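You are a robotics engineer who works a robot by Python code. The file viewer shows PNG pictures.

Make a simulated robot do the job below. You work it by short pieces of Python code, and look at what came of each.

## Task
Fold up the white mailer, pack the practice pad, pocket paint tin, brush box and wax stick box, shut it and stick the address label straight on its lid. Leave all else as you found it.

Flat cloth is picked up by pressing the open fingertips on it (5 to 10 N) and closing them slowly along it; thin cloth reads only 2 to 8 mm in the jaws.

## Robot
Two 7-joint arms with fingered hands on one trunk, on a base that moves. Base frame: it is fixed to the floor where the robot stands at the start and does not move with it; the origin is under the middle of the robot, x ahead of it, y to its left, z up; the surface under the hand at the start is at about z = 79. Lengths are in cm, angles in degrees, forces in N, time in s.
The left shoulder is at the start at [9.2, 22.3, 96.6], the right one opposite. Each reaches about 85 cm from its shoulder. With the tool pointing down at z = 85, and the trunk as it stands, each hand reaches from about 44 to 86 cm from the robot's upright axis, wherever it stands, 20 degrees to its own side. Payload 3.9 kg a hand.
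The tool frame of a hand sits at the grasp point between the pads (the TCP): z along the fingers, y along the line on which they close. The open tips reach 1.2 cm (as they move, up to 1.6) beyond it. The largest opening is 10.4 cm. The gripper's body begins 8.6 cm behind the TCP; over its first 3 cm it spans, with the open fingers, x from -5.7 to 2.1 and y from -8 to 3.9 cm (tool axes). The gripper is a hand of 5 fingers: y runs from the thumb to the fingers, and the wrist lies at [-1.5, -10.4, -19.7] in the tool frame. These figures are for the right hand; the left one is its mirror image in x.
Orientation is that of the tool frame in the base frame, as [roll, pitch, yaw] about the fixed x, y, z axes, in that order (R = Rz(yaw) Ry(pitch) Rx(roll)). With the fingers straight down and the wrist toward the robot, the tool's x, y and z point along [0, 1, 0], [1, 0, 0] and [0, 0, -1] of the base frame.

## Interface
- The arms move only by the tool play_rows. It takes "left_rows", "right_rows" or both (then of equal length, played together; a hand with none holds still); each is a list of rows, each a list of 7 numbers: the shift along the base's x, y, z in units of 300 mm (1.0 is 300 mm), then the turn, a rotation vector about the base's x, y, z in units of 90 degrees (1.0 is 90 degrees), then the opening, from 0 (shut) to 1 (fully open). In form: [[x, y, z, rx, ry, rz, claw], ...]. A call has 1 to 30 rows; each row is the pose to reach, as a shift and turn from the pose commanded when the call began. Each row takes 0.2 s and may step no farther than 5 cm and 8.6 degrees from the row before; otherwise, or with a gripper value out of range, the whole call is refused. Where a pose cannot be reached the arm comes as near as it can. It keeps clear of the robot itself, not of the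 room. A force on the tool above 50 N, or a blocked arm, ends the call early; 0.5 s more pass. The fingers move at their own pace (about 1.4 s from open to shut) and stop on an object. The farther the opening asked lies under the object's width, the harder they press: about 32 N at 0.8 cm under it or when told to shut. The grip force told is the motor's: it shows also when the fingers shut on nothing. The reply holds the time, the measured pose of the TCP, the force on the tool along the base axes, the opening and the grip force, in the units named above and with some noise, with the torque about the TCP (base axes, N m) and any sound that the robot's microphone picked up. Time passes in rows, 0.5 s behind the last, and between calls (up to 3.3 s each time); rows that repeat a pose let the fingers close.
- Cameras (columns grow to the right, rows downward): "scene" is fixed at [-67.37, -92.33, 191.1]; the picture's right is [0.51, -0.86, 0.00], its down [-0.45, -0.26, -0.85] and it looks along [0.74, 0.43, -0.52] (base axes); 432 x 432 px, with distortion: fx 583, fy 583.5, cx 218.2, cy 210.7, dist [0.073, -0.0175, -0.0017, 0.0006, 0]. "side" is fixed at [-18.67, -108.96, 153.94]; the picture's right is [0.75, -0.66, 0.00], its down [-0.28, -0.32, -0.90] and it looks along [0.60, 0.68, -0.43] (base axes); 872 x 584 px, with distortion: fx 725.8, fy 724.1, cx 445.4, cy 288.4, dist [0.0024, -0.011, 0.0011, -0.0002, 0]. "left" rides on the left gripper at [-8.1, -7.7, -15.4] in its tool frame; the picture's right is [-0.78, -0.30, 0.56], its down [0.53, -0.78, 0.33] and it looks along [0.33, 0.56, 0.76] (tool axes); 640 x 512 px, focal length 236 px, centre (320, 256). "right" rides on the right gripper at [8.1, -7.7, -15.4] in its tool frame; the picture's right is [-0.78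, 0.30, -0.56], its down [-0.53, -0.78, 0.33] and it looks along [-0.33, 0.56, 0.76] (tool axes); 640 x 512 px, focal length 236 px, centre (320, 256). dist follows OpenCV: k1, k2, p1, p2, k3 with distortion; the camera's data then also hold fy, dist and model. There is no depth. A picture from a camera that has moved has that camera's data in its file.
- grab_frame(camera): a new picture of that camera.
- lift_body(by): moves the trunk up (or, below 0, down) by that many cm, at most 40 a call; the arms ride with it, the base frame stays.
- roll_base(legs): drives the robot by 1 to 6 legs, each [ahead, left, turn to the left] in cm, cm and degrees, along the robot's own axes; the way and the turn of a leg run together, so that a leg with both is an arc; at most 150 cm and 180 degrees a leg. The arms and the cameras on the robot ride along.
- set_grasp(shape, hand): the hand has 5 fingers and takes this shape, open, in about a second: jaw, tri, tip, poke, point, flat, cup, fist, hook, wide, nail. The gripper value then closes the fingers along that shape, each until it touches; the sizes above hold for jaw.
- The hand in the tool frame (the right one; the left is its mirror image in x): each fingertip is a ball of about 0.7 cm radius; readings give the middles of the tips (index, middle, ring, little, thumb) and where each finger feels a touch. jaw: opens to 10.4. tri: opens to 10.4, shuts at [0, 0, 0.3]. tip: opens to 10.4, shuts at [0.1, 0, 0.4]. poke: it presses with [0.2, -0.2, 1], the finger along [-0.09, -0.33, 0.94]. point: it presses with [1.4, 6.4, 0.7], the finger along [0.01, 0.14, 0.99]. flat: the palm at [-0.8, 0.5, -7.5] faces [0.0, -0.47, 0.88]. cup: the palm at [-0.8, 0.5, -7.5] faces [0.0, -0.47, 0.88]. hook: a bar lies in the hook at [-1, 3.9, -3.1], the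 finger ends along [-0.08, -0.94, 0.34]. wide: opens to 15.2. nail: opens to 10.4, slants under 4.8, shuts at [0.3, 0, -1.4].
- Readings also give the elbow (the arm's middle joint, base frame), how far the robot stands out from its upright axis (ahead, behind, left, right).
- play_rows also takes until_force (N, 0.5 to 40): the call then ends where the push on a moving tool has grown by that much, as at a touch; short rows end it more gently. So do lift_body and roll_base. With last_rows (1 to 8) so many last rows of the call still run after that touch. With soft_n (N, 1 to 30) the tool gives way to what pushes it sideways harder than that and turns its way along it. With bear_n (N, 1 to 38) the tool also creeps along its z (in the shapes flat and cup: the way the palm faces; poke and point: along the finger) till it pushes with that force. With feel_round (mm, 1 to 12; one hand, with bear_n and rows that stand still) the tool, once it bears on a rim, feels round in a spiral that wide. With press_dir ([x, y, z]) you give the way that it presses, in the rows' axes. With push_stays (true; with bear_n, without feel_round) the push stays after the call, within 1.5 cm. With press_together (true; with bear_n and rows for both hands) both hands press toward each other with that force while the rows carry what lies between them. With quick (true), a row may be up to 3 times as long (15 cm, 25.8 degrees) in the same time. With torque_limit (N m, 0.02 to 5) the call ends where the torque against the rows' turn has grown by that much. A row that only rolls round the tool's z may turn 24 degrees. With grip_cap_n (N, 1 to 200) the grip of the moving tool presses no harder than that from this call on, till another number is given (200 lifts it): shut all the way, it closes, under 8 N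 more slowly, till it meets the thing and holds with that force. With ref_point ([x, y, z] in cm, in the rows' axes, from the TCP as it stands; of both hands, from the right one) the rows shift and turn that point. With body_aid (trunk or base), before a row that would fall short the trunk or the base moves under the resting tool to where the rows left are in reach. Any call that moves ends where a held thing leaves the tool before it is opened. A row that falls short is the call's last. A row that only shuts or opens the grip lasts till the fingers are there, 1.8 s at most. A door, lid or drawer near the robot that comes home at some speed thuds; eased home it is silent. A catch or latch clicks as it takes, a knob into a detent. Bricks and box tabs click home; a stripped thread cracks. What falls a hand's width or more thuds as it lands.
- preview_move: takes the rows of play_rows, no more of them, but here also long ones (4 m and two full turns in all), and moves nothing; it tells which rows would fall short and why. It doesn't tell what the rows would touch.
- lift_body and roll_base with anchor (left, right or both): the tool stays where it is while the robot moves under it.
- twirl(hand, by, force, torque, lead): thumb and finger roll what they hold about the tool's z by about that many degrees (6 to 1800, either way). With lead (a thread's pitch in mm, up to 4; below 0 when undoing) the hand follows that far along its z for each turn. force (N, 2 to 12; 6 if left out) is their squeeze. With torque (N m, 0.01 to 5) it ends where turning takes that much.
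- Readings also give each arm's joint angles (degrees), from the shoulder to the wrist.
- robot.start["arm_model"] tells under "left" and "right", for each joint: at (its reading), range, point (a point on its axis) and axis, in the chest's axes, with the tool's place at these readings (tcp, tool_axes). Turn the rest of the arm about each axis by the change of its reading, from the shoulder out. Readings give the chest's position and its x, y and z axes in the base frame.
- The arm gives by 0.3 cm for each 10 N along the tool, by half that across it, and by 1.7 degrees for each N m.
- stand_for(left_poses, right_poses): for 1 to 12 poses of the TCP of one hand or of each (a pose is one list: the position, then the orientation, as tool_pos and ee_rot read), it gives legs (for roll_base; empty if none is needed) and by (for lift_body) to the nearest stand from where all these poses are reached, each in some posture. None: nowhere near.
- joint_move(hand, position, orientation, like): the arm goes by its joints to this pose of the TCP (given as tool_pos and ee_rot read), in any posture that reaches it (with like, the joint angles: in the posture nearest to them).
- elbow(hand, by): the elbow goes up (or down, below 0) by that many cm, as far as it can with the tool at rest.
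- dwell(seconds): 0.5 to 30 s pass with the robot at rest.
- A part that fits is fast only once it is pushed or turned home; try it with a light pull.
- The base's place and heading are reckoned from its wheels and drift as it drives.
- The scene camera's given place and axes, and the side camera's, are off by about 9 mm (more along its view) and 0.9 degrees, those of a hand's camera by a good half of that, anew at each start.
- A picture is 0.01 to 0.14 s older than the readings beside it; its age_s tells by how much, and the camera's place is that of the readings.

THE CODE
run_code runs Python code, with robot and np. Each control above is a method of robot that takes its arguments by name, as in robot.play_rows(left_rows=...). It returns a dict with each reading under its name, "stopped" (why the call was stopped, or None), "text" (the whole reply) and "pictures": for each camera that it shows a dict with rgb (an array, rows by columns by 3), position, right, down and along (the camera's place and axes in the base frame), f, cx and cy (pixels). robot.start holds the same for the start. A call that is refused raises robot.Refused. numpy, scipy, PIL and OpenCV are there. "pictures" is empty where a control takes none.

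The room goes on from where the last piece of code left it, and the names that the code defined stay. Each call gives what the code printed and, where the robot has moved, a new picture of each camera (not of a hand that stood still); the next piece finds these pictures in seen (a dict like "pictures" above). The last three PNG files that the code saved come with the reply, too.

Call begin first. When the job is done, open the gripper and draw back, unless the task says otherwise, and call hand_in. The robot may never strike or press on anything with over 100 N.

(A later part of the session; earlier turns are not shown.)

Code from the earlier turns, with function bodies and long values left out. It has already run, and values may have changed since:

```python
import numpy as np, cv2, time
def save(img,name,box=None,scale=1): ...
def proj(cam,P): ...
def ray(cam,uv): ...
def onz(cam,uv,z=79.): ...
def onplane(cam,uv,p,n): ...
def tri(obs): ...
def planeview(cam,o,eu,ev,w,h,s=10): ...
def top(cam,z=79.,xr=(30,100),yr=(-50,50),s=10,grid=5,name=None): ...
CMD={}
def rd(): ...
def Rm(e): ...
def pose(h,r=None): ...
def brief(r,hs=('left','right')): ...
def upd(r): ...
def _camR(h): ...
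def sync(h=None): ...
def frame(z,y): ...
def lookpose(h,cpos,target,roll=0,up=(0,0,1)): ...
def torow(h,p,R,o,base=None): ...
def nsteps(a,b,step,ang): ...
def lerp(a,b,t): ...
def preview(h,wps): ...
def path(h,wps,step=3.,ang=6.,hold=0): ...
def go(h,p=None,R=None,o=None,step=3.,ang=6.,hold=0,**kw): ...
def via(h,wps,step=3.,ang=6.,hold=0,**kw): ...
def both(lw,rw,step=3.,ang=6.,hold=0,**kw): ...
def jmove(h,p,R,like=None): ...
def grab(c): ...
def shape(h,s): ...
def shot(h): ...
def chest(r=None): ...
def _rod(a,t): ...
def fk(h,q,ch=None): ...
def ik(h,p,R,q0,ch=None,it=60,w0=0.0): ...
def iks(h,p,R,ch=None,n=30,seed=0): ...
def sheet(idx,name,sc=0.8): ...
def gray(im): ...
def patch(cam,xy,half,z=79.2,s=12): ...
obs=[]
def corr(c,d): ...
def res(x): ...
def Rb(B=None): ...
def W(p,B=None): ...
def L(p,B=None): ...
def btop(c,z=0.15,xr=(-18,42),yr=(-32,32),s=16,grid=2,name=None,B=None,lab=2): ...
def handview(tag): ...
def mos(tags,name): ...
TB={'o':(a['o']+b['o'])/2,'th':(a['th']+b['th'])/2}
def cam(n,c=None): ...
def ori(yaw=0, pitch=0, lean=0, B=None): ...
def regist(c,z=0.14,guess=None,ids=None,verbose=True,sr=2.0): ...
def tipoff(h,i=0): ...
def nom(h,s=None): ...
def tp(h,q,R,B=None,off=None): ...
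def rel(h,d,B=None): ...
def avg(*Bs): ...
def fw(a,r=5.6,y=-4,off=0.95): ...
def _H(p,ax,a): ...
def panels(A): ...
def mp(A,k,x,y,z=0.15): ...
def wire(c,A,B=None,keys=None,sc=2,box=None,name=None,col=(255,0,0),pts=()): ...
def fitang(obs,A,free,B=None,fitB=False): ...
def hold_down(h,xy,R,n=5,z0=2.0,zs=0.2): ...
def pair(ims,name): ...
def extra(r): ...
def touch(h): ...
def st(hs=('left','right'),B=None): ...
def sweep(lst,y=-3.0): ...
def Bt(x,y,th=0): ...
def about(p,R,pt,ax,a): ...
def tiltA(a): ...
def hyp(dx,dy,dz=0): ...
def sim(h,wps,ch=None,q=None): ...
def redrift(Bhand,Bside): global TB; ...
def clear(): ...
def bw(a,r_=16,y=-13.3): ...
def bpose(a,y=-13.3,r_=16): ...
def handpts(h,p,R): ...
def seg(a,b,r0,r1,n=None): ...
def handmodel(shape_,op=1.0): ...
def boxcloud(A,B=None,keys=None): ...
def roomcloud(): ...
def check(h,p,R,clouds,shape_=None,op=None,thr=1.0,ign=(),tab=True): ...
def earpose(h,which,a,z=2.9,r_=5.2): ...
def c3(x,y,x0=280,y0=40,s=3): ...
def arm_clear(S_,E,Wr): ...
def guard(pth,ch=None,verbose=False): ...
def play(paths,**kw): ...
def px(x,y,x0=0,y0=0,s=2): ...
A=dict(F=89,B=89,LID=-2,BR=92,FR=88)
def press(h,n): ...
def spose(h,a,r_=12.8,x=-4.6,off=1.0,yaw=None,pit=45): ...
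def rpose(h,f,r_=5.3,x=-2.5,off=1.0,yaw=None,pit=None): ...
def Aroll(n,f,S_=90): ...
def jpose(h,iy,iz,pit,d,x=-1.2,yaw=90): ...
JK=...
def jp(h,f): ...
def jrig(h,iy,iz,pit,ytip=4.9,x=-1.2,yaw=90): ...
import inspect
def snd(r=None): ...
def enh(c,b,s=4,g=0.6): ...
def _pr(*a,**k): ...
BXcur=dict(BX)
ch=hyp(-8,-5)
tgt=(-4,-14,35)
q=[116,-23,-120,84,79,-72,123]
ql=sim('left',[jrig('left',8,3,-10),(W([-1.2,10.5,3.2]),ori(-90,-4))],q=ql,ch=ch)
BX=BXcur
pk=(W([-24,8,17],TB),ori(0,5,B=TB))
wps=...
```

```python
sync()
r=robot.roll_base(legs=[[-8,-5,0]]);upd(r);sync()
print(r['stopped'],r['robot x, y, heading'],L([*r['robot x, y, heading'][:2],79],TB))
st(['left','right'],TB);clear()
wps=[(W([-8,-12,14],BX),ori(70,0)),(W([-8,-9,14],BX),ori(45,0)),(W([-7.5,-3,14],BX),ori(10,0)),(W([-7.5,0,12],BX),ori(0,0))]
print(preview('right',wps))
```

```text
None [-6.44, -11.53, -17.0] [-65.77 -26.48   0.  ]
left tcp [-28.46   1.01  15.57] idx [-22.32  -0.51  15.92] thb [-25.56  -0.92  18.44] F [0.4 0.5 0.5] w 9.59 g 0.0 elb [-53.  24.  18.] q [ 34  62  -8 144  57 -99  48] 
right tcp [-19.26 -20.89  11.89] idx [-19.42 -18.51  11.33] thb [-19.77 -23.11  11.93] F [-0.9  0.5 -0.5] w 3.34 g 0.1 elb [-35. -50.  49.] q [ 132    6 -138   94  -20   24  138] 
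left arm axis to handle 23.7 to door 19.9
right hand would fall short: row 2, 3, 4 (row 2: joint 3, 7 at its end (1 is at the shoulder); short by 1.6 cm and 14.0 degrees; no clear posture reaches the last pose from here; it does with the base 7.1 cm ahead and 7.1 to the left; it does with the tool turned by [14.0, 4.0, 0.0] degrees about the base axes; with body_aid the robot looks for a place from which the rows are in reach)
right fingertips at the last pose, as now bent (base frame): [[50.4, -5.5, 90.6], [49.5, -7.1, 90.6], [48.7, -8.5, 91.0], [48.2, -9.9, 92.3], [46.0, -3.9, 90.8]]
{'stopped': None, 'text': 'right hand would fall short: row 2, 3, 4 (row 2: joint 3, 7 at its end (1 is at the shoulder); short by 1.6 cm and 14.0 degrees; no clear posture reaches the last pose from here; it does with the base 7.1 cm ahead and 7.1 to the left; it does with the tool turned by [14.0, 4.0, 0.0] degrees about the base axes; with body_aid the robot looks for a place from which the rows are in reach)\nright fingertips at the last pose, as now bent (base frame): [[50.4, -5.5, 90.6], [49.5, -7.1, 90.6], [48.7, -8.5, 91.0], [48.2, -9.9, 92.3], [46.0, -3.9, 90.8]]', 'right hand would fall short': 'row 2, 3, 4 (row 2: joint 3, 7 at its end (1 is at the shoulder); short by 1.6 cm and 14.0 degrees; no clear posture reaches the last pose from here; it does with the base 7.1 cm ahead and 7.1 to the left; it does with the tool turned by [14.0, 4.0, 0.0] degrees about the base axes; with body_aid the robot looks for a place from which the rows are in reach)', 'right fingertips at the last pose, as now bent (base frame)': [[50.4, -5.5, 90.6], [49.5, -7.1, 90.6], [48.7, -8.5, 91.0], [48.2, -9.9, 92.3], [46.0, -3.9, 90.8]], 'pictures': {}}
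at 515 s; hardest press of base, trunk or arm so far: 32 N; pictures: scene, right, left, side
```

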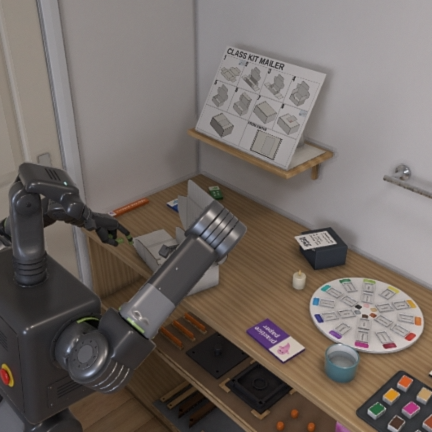

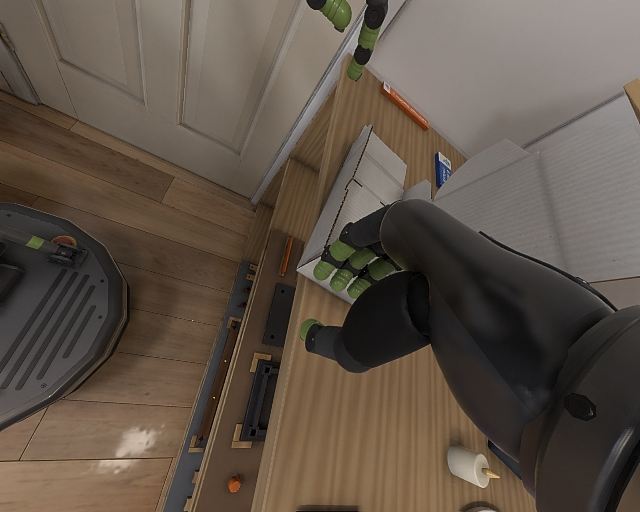

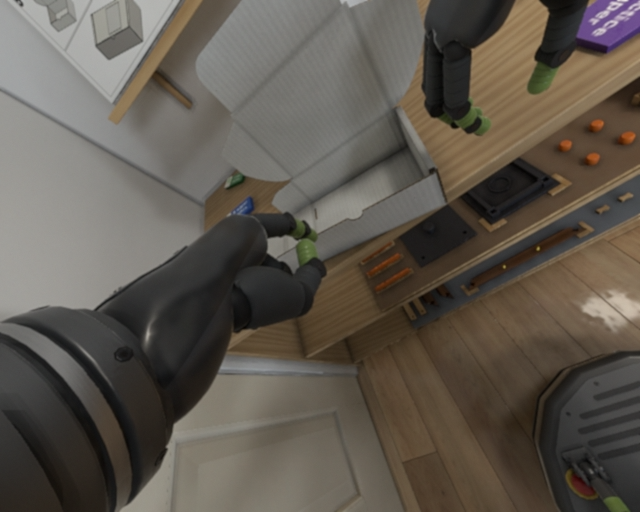

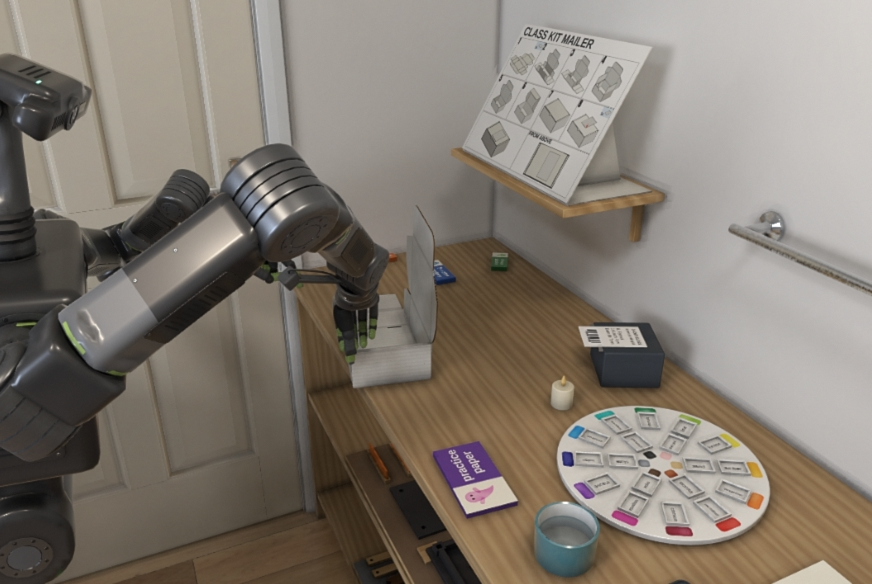

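```python
AM=robot.start['arm_model']['right'];
print([j['range'] for j in AM['joints']] if 'joints' in AM else AM.keys())
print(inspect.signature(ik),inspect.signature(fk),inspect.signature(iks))
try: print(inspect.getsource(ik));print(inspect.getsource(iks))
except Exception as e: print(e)
p,R=pose('right')
for s in iks('right',p,R): print(s)
```

```text
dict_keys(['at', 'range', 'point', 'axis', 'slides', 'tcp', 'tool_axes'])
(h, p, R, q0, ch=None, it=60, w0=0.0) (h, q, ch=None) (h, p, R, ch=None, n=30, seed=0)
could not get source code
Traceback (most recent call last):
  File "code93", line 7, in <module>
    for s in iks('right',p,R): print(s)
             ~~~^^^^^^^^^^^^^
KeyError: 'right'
at 515 s; hardest press of base, trunk or arm so far: 32 N; pictures: none, as the robot has not moved
```

```python
print(AM['range'])
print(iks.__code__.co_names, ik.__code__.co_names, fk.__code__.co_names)
```

```text
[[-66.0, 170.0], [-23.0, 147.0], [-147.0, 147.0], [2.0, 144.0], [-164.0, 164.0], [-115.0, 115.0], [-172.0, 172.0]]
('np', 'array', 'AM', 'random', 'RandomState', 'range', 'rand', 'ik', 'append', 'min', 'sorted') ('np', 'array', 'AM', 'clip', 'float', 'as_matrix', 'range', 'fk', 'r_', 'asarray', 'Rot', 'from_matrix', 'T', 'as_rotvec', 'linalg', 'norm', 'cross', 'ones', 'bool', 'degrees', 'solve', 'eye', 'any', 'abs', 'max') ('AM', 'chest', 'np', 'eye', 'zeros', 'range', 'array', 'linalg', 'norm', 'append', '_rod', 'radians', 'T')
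at 515 s; hardest press of base, trunk or arm so far: 32 N; pictures: none, as the robot has not moved
```

```python
AM=robot.start['arm_model']
for h in('left','right'):
    p,R=pose(h);q,e,P=ik(h,p,R,rd()[h+'_joint angles']);print(h,q.round(0),e,rd()[h+'_joint angles'])
def family(h,p,R,ch=None,n=60):
    out=[]
    for s in iks(h,p,R,ch,n=n):
        out.append(s)
    return out
p,R=pose('right')
S=iks('right',p,R,n=40)
print(type(S[0]),len(S[0]))
for s in S[:40]: print([np.round(x,0) if not np.isscalar(x) else round(x,2) for x in s][:3])
```

```text
left [ 34.  61.  -9. 143.  56. -99.  48.] 0.013137314840771451 [33.5, 61.5, -8.4, 143.9, 56.7, -99.3, 48.2]
right [ 131.    5. -138.   93.  -20.   25.  138.] 0.01540665168134313 [131.6, 5.5, -137.6, 93.8, -20.3, 24.3, 137.9]
<class 'tuple'> 4
[np.float64(33.68), array([ 75.,  15., -60.,  92.,  74., -81.,  -9.]), array([ 18., -49., 100.])]
[np.float64(27.83), array([ 70.,  12., -53.,  93.,  69., -87., -11.]), array([ 17., -47.,  97.])]
[np.float64(19.76), array([ 64.,   6., -43.,  92.,  61., -95., -15.]), array([ 17., -44.,  94.])]
[np.float64(15.32), array([  60.,    2.,  -38.,   92.,   56., -100.,  -17.]), array([ 17., -42.,  93.])]
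[np.float64(14.72), array([  60.,    2.,  -37.,   92.,   55., -100.,  -18.]), array([ 17., -42.,  93.])]
[np.float64(10.52), array([  57.,   -2.,  -32.,   92.,   50., -104.,  -21.]), array([ 17., -39.,  91.])]
[np.float64(3.15), array([  53.,  -11.,  -23.,   92.,   38., -112.,  -29.]), array([ 16., -34.,  90.])]
[np.float64(2.15), array([  72.,   13.,  -56.,   93., -109.,   85.,  170.]), array([ 17., -48.,  98.])]
[np.float64(1.22), array([  51.,  -14.,  -20.,   92.,   34., -114.,  -32.]), array([ 16., -33.,  90.])]
[np.float64(0.37), array([ 136.,   -1., -147.,   93.,    8.,   24.,  115.]), array([ 16., -39., 130.])]
[np.float64(0.27), array([ 132.,    5., -139.,   92.,  164.,  -25.,  -45.]), array([ 16., -43., 128.])]
[np.float64(0.08), array([ 132.,    4., -139.,   93.,  164.,  -25.,  -46.]), array([ 16., -43., 129.])]
[np.float64(0.04), array([ 132.,    4., -139.,   92.,  164.,  -25.,  -46.]), array([ 16., -43., 128.])]
[np.float64(0.0), array([  51.,  -16.,  -18.,   92.,   31., -115.,  -34.]), array([ 16., -32.,  90.])]
[np.float64(0.0), array([  51.,  -16.,  -18.,   92.,   31., -115.,  -34.]), array([ 16., -32.,  90.])]
[np.float64(0.0), array([ 136.,   -2., -147.,   92.,   10.,   24.,  114.]), array([ 16., -39., 130.])]
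at 515 s; hardest press of base, trunk or arm so far: 32 N; pictures: none, as the robot has not moved
```

```python
p,R=pose('right')
wps=[(W([-21,-22,15],TB),ori(78,15,B=TB)),(W([-21,-22,15],TB),ori(76,38,B=TB))]
sim('right',wps)
print(preview('right',wps)['text'][:200])
via('right',[(a,b,0.45) for a,b in wps],step=2,ang=6)
st(['right'],TB)
```

```text
right [ 126.   25. -129.  106.  -22.   13.  128.] err 0.01 elb [-35. -61.  45.] wr [-23. -37.  31.]
  right [  95.   42. -103.  111.  -28.    7.  112.] err 0.0 elb [-37. -69.  31.] wr [-24. -42.  24.]
every row is in reach
right fingertips at the last pose, as now bent (base frame): [[37.9, -18.2, 95.1], [39.4, -19.1, 95.1], [40.6, -20.1, 95.5], [41.6, -21.4, 96.5], [36.5, -21.7, 92.5]]
every row is in reach
right fingertips at the last pose, as now bent (base frame): [[37.9, -18.2, 95.1], [39.4, -19.1, 95.1], [40.6, -20.1, 95.5], [41.6, -21.4, 96.5], [36.5, -21.7, 92.5]]
right tcp [-21.36 -22.04  15.07] idx [-21.28 -19.44  16.62] thb [-21.82 -24.33  12.92] F [ 0.4  0.  -0.3] w 4.68 g 0.1 elb [-37. -70.  31.] q [  96   42 -104  112  -27    6  110]
at 518 s; hardest press of base, trunk or arm so far: 32 N; pictures: scene, right, side
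```

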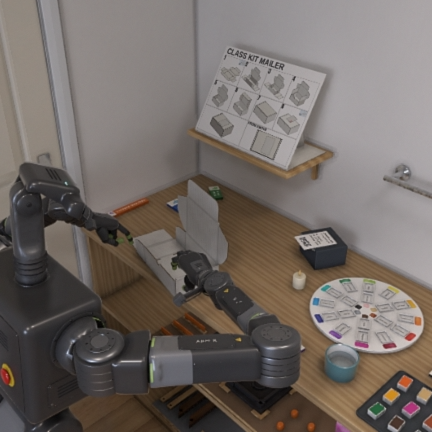

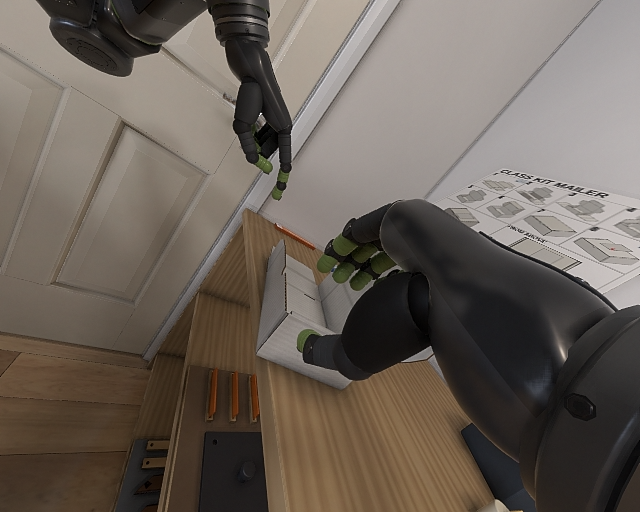

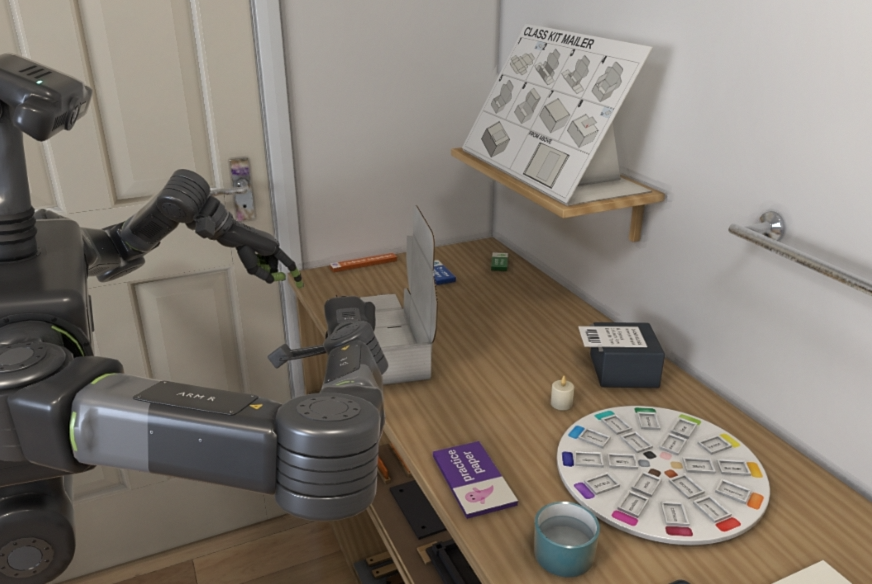

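```python
for name,seq in {'a':[(70,38),(60,38),(45,35),(30,25),(10,12),(-12,0)],'b':[(74,46),(65,48),(50,42),(30,25),(10,12),(-12,0)]}.items():
    print(name);sim('right',[(W([-20,-20,15],TB),ori(y,pp,B=TB)) for y,pp in seq])
```

```text
a
  right [ 100.   37. -109.  112.  -26.   -5.  114.] err 0.02 elb [-35. -67.  33.] wr [-26. -40.  24.]
  right [ 107.   34. -118.  118.  -20.  -23.  115.] err 0.0 elb [-35. -66.  36.] wr [-29. -38.  24.]
  right [ 115.   26. -124.  125.   -3.  -46.  115.] err 0.0 elb [-33. -61.  40.] wr [-33. -35.  25.]
  right [ 123.   15. -123.  124.   25.  -57.  115.] err 0.01 elb [-33. -55.  45.] wr [-35. -30.  28.]
  right [ 128.    5. -119.  114.   57.  -64.  113.] err 0.0 elb [-34. -50.  48.] wr [-34. -24.  32.]
  right [ 127.   -0. -115.  101.   81.  -74.  113.] err 0.0 elb [-34. -47.  48.] wr [-31. -19.  35.]
b
  right [ 81.  41. -90. 109. -29.   5. 104.] err 0.0 elb [-37. -68.  25.] wr [-24. -41.  21.]
  right [ 81.  41. -94. 115. -29. -11. 105.] err 0.02 elb [-37. -69.  25.] wr [-28. -40.  20.]
  right [  97.   35. -109.  124.  -12.  -39.  102.] err 0.01 elb [-34. -66.  31.] wr [-32. -37.  23.]
  right [ 110.   21. -111.  124.   26.  -63.  100.] err 0.0 elb [-32. -59.  39.] wr [-35. -30.  28.]
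  right [ 114.   11. -105.  114.   51.  -78.  103.] err 0.01 elb [-31. -53.  41.] wr [-34. -24.  32.]
  right [ 112.    4. -101.  101.   70.  -89.  109.] err 0.0 elb [-31. -49.  41.] wr [-31. -19.  35.]
at 518 s; hardest press of base, trunk or arm so far: 32 N; pictures: none, as the robot has not moved
```

```python
pk=(W([-24,17,13],TB),ori(0,15,B=TB))
sim('left',[pk]);go('left',*pk,step=2.5);st(['left'],TB);clear()
via('right',[(W([-20,-20,15],TB),ori(y,pp,B=TB),0.45) for y,pp in [(70,38),(60,38),(45,35),(30,25),(10,12)]],step=2,ang=7)
st(['right'],TB)
r=robot.elbow(hand='right',by=-12);upd(r);st(['right'],TB)
go('right',W([-7.5,-2,13],BX),ori(0,0),step=2.5)
st(['right'],BX)
c=cam('right');wire(c,A,BX,name='w.png',sc=2)
```

```text
left [ -8.  57.  34. 126.  57. -71.  15.] err 0.01 elb [-65.  24.  14.] wr [-39.  18.  29.]
left tcp [-24.    17.14  13.05] idx [-18.03  15.79  14.66] thb [-21.7   15.29  16.46] F [-0.7 -0.3 -0.1] w 9.59 g 0.0 elb [-64.  23.  13.] q [ -6  54  34 126  57 -73  12] 
left arm axis to handle 21.2 to door 21.4
right tcp [-20.23 -19.94  15.16] idx [-17.4  -18.88  15.43] thb [-23.2  -20.57  14.26] F [-0.1 -0.2  0. ] w 4.68 g 0.0 elb [-33. -51.  46.] q [ 123    8 -114  115   56  -70  110] 
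right tcp [-20.18 -19.95  15.12] idx [-17.36 -18.88  15.39] thb [-23.16 -20.58  14.22] F [-0.2 -0.5 -0.2] w 4.68 g 0.1 elb [-30. -54.  34.] q [101  13 -93 115  45 -89  94] 
right tcp [-7.79 -2.19 13.04] idx [-4.83 -1.63 12.69] thb [-10.95  -2.3   12.79] F [ 0.2 -0.3  0.9] w 4.68 g 0.0 elb [-32. -36.  33.] q [ 98 -20 -89  64  54 -94  94]
at 526 s; hardest press of base, trunk or arm so far: 32 N; pictures: scene, right, left, side, w.png
```

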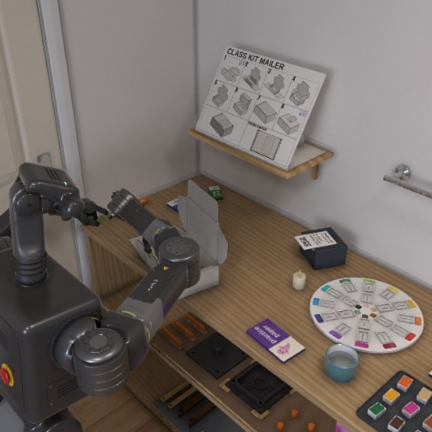

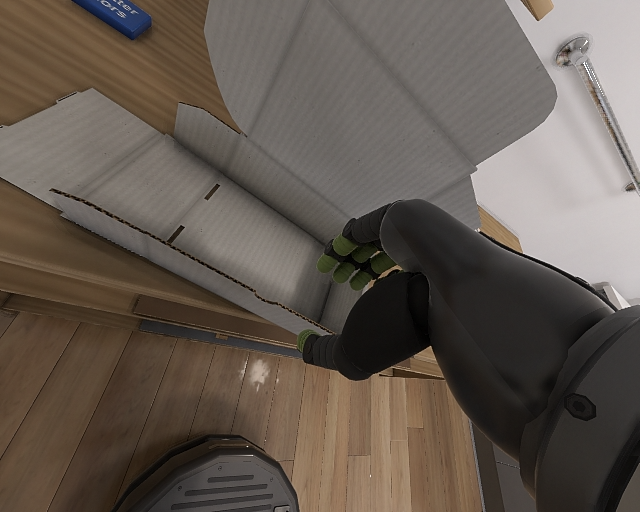

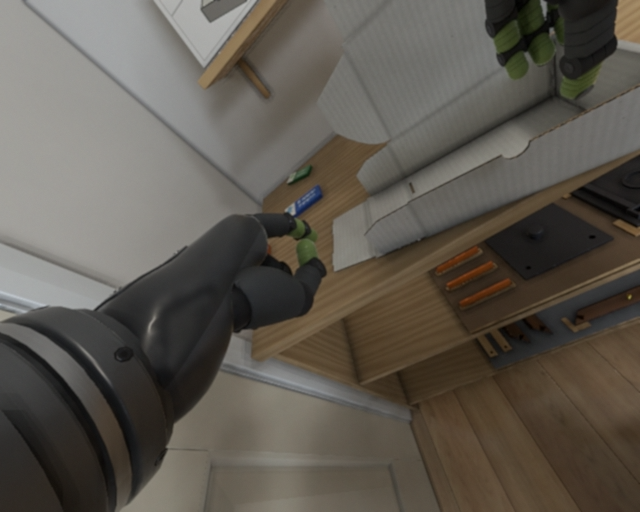

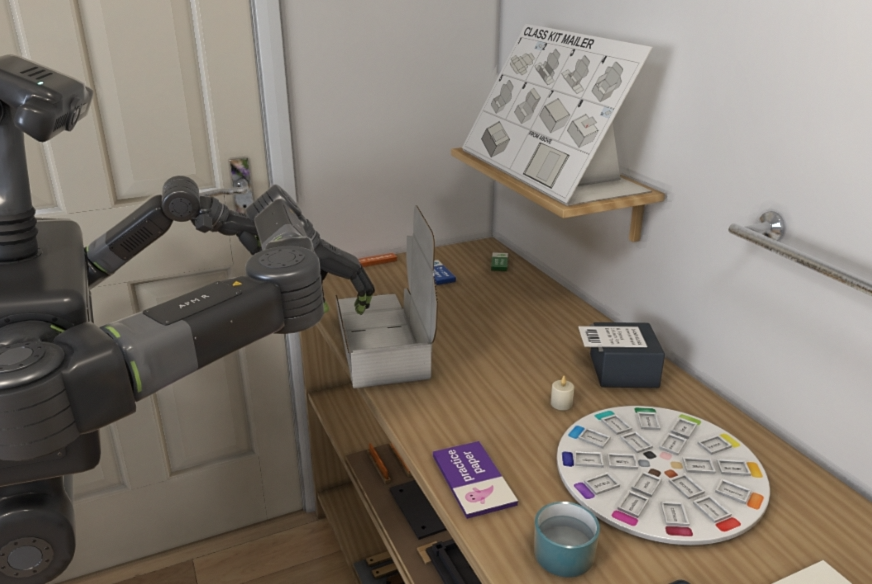

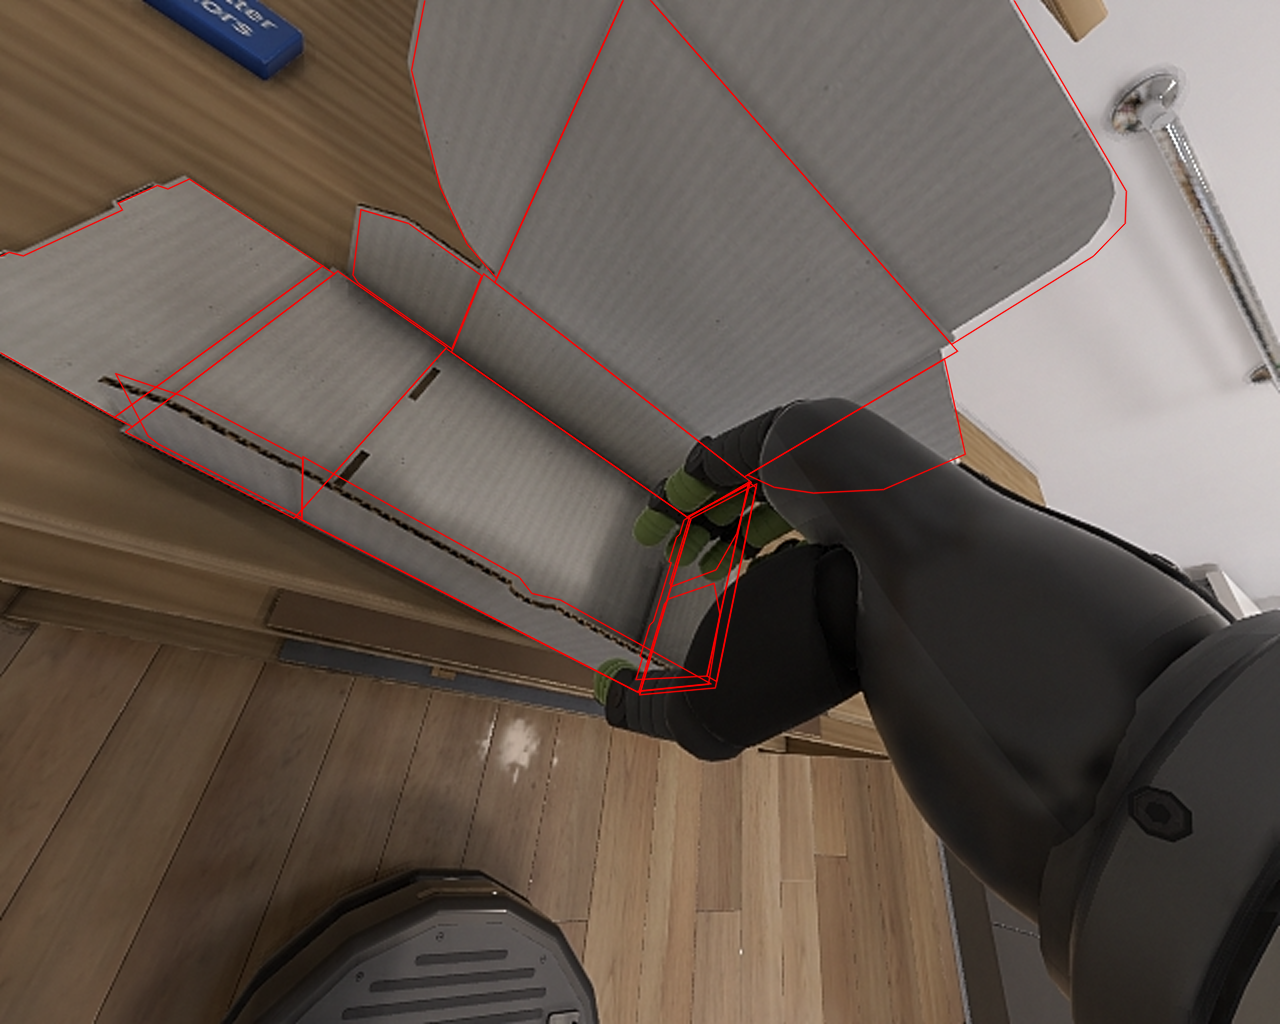

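```python
gp=np.array([-7.45,-2,4.5])
go('right',W(gp,BX),ori(0,0),step=1.5)
go('right',W(gp,BX),ori(0,0),o=0,hold=8,grip_cap_n=15)
st(['right'],BX)
b0=np.array([*L(BX['o'],TB)[:2],BX['th']-TB['th']]);b1=np.array([-4,-14,39])
wps=[]
for t in np.linspace(0,1,6)[1:]:
    b=b0+(b1-b0)*t;Bn=Bt(*b);wps.append((W(gp+[0,0,0.1],Bn),ori(0,0,B=Bn),0))
sim('right',[w[:2] for w in wps[1::2]])
via('right',wps,step=0.8,ang=2.5)
BX=Bt(*b1);st(['right'],BX)
c=cam('right');wire(c,A,BX,name='w.png',sc=2)
```

```text
right tcp [-7.7  -2.18  4.6 ] idx [-7.19 -1.64  4.25] thb [-8.49 -2.04  4.33] F [-0.   0.2  0.1] w 0.13 g 15.7 elb [-32. -35.  27.] q [ 88 -20 -94  62  46 -90  96] touch: [[0.65, 0.05, 0.39], [-1.17, -0.16, 0.3], [-2.67, -0.06, 0.0], -, [0.04, -0.24, 0.18]]
  right [ 89.  -3. -94.  78.  47. -76.  80.] err 0.01 elb [-30. -45.  27.] wr [-24. -15.  24.]
  right [ 89.  10. -94.  81.  56. -59.  53.] err 0.02 elb [-30. -52.  28.] wr [-19. -24.  24.]
right tcp [-7.61 -1.91  4.8 ] idx [-7.07 -1.09  4.45] thb [-8.41 -1.77  4.53] F [-0.5  0.1 -0.7] w 0.0 g 15.3 elb [-30. -55.  28.] q [ 89  14 -93  80  64 -53  35] touch: [[0.76, 0.11, 0.34], [-1.13, -0.18, 0.32], [-2.72, -0.12, 0.08], -, [-0.09, -0.26, 0.21]]
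at 538 s; hardest press of base, trunk or arm so far: 32 N; pictures: scene, right, side, w.png
```

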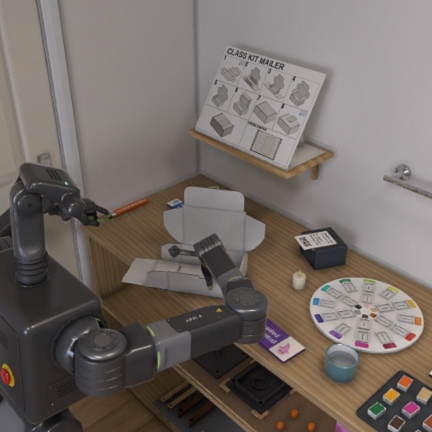

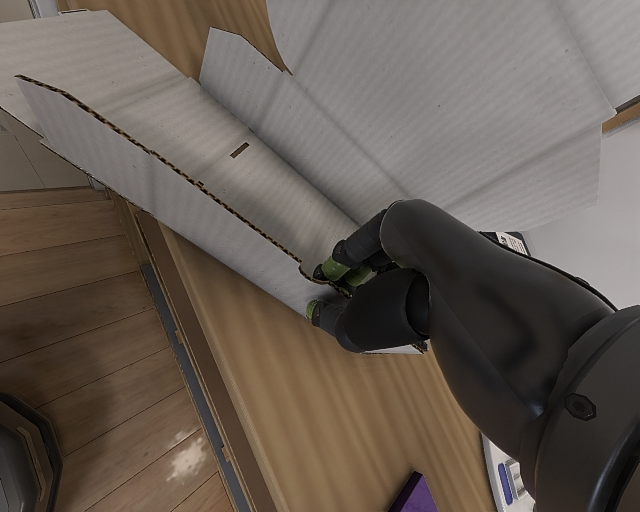

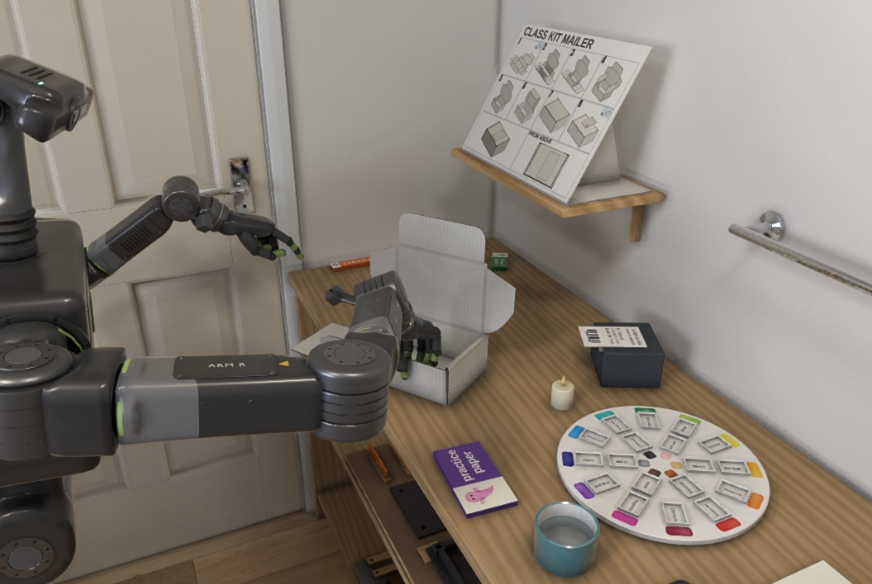

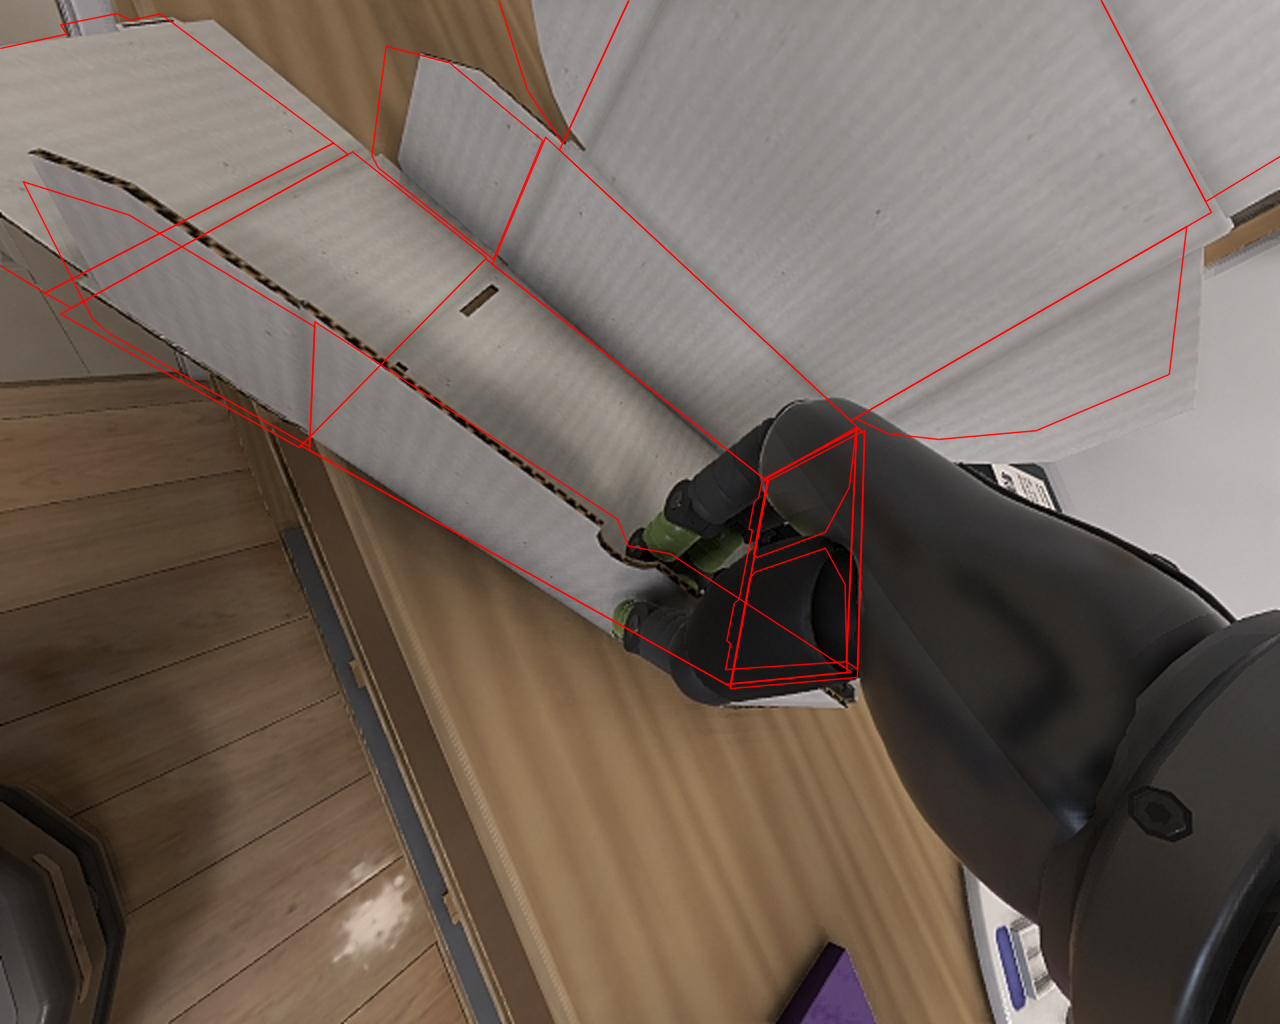

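```python
p,R=CMD['right']
go('right',p,R,o=0.4,hold=5)
go('right',p+[0,0,9],R,step=2)
BX=Bt(-3.6,-14.6,35)
c=cam('right');wire(c,A,BX,name='w.png',sc=2)
print(obs[:3] if isinstance(obs,list) and not any(isinstance(o[0],dict) for o in obs) else [(o[1:]) for o in obs[:4]])
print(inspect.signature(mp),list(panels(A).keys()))
```

```text
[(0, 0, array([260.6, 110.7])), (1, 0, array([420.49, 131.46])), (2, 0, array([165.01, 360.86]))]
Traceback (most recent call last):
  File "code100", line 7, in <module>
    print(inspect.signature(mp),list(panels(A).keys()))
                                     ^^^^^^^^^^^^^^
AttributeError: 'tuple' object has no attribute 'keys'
at 542 s; hardest press of base, trunk or arm so far: 32 N; pictures: scene, right, side, w.png
```

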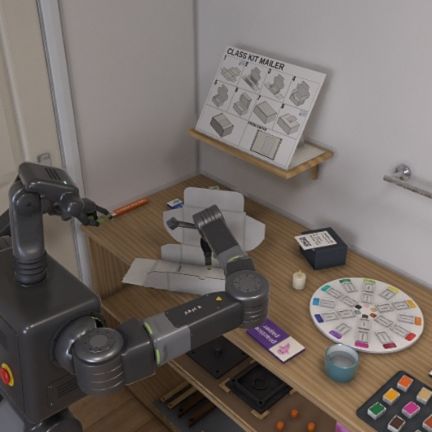

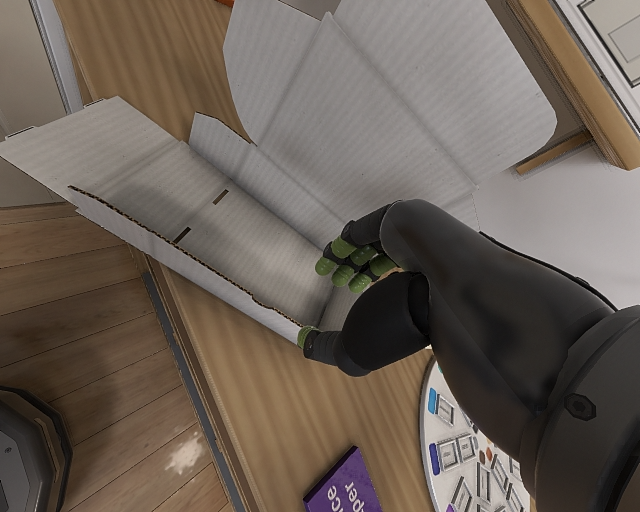

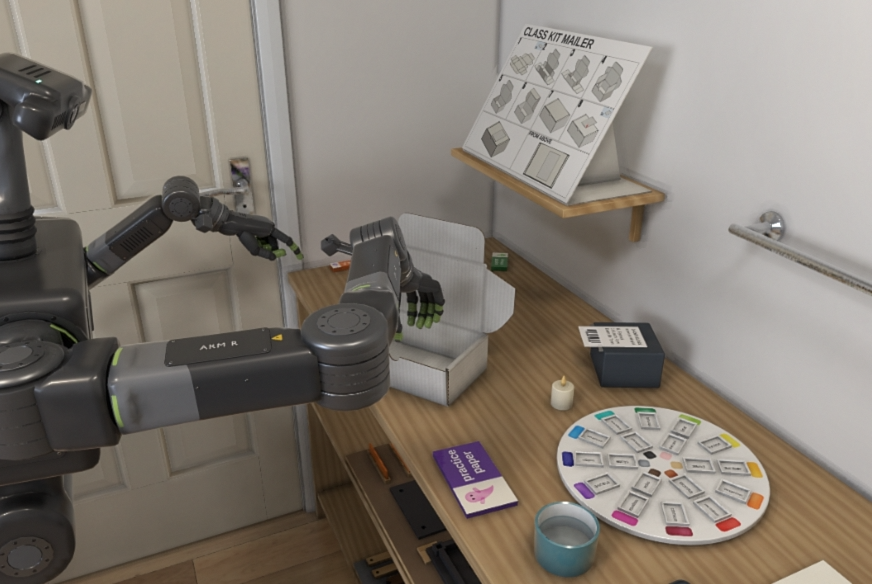

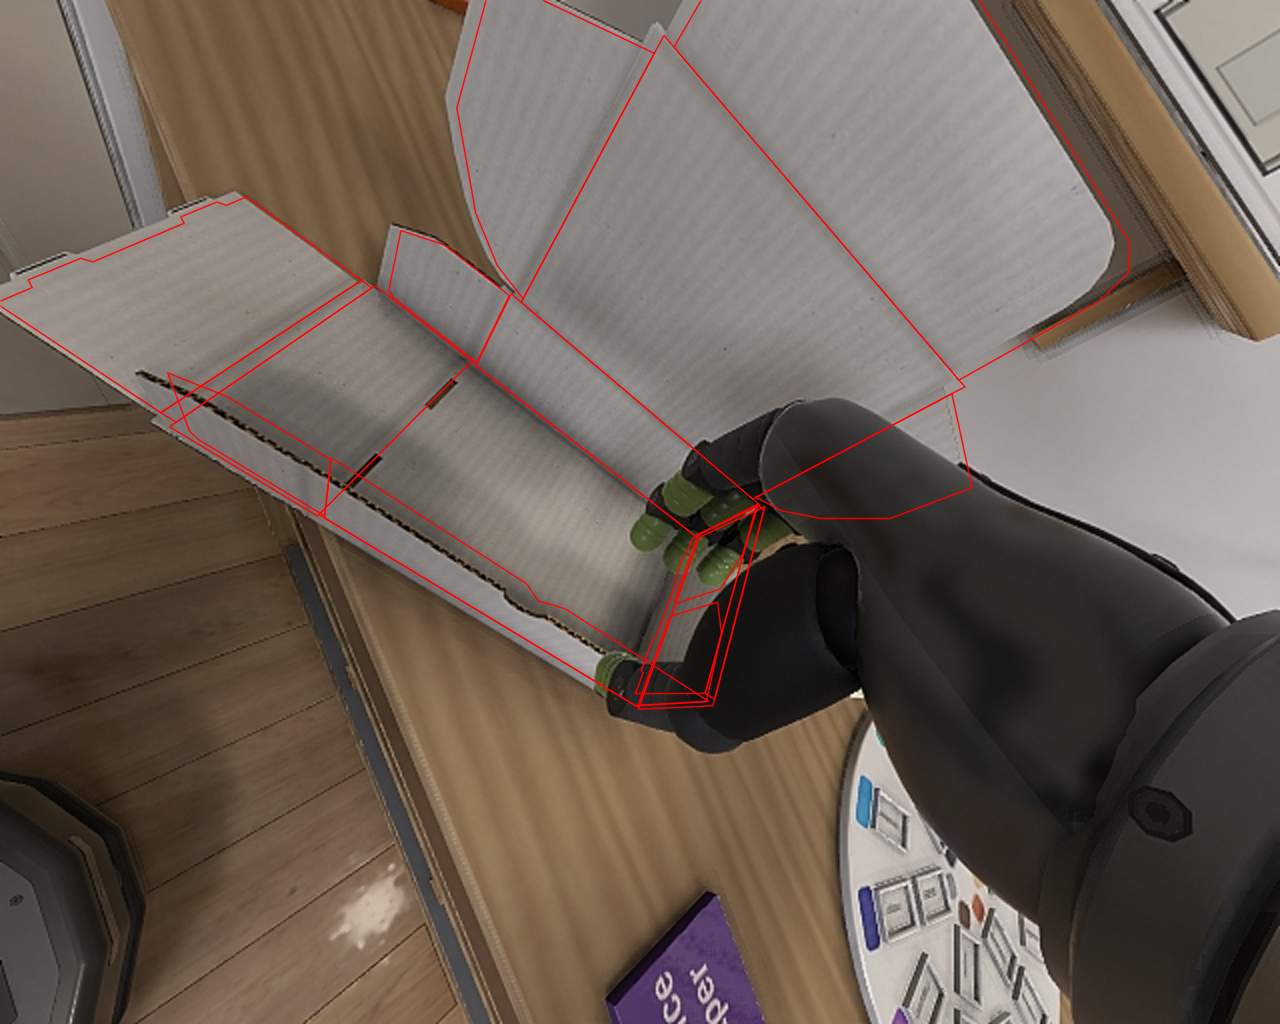

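```python
P_=panels(A);print(type(P_[0]),type(P_[1]))
for k,v in P_[0].items():
    if k in('IL','SL','FL','BL','TK','DL','LID','TL','IR','TR'):print(k,np.round(v,2).tolist())
from scipy.optimize import least_squares
def fitB(ob,B=None):
    B=B or BX
    def mk(x): return dict(o=W([x[0],x[1],0],B),th=B['th']+x[2])
    f=lambda x:np.concatenate([np.asarray(proj(c_,W(pt,mk(x)))).ravel()[:2]-np.asarray(uv) for c_,uv,pt in ob])
    s=least_squares(f,[0,0,0],loss='soft_l1');print('shift',s.x.round(2),'res',s.fun.round(1))
    Bn=mk(s.x);print('table',L(Bn['o'],TB),round(Bn['th']-TB['th'],1));return Bn
```

```text
<class 'dict'> <class 'dict'>
LID [[14.3, -9.8], [28.3, -9.8], [28.3, 9.8], [14.3, 9.8]]
TK [[28.3, -9.3], [33.6, -9.2], [34.7, -8.7], [35.1, -7.6], [35.1, 7.6], [34.7, 8.7], [33.6, 9.2], [28.3, 9.3]]
FL [[-7.55, 10.6], [-7.55, 16.9], [-7.9, 17.25], [-12.75, 17.25], [-14.0, 14.8], [-14.3, 10.6]]
BL [[7.4, 10.55], [7.4, 16.9], [7.75, 17.25], [12.55, 17.25], [13.85, 14.8], [14.1, 10.55]]
SL [[-7.35, 10.9], [-7.35, 18.2], [7.2, 18.2], [7.2, 10.9]]
TL [[-7.0, 18.2], [-7.0, 18.9], [6.85, 18.9], [6.85, 18.2]]
IL [[-7.0, 18.9], [-6.65, 26.0], [-5.2, 26.0], [-5.0, 26.35], [-2.7, 26.35], [-2.5, 26.0], [2.4, 26.0], [2.6, 26.35], [4.9, 26.35], [5.1, 26.0], [6.5, 26.0], [6.85, 18.9]]
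DL [[14.6, 9.8], [15.2, 11.8], [16.9, 13.8], [20.5, 16.05], [25.4, 16.05], [27.7, 9.8]]
TR [[-7.0, -18.2], [-7.0, -18.9], [6.85, -18.9], [6.85, -18.2]]
IR [[-7.0, -18.9], [-6.65, -26.0], [-5.2, -26.0], [-5.0, -26.35], [-2.7, -26.35], [-2.5, -26.0], [2.4, -26.0], [2.6, -26.35], [4.9, -26.35], [5.1, -26.0], [6.5, -26.0], [6.85, -18.9]]
at 542 s; hardest press of base, trunk or arm so far: 32 N; pictures: none, as the robot has not moved
```

```python
h2=lambda x,y:(x/2-0.25,y/2-0.25)
BX=fitB([(c,h2(455,381),(5.15,10.25,0.2)),(c,h2(429,406),(2.2,10.25,0.2)),(c,h2(379,456),(-2.4,10.25,0.2)),(c,h2(237,191),(6.5,26,0.2)),(c,h2(152,420),(-7.35,18.2,0.2)),(c,h2(392,224),(7.1,17.25,5.6))])
A['F']=87
wire(c,A,BX,name='w.png',sc=2)
shape('right','point')
R=ori(0,0)
wp=[tp('right',[2.0,-4.5,12],R,off=tipoff('right')),tp('right',[3.9,-4.5,3],R,off=tipoff('right'))]
sim('right',wp)
for w in wp: print(check('right',*w,boxcloud(A)))
```

```text
shift [-0.34  0.52 -0.59] res [ 0.1 -0.2 -0.4  0.6  0.2 -0.3  0.  -0.4  0.2 -0.1 -0.3  0.6]
table [ -4.18 -14.37   0.  ] 34.4
  right [ 95.  12. -88.  70.  72. -58.  29.] err 0.02 elb [-30. -53.  31.] wr [-12. -29.  32.]
  right [ 87.   7. -91.  61.  68. -49.  26.] err 0.01 elb [-30. -51.  26.] wr [-11. -28.  23.]
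[]
['oth-FR -0.4', 'oth-BR 0.4', 'oth-SR -0.2', 'oth-TR -0.7', 'oth-IR -0.7']
at 544 s; hardest press of base, trunk or arm so far: 32 N; pictures: scene, right, side, w.png
```

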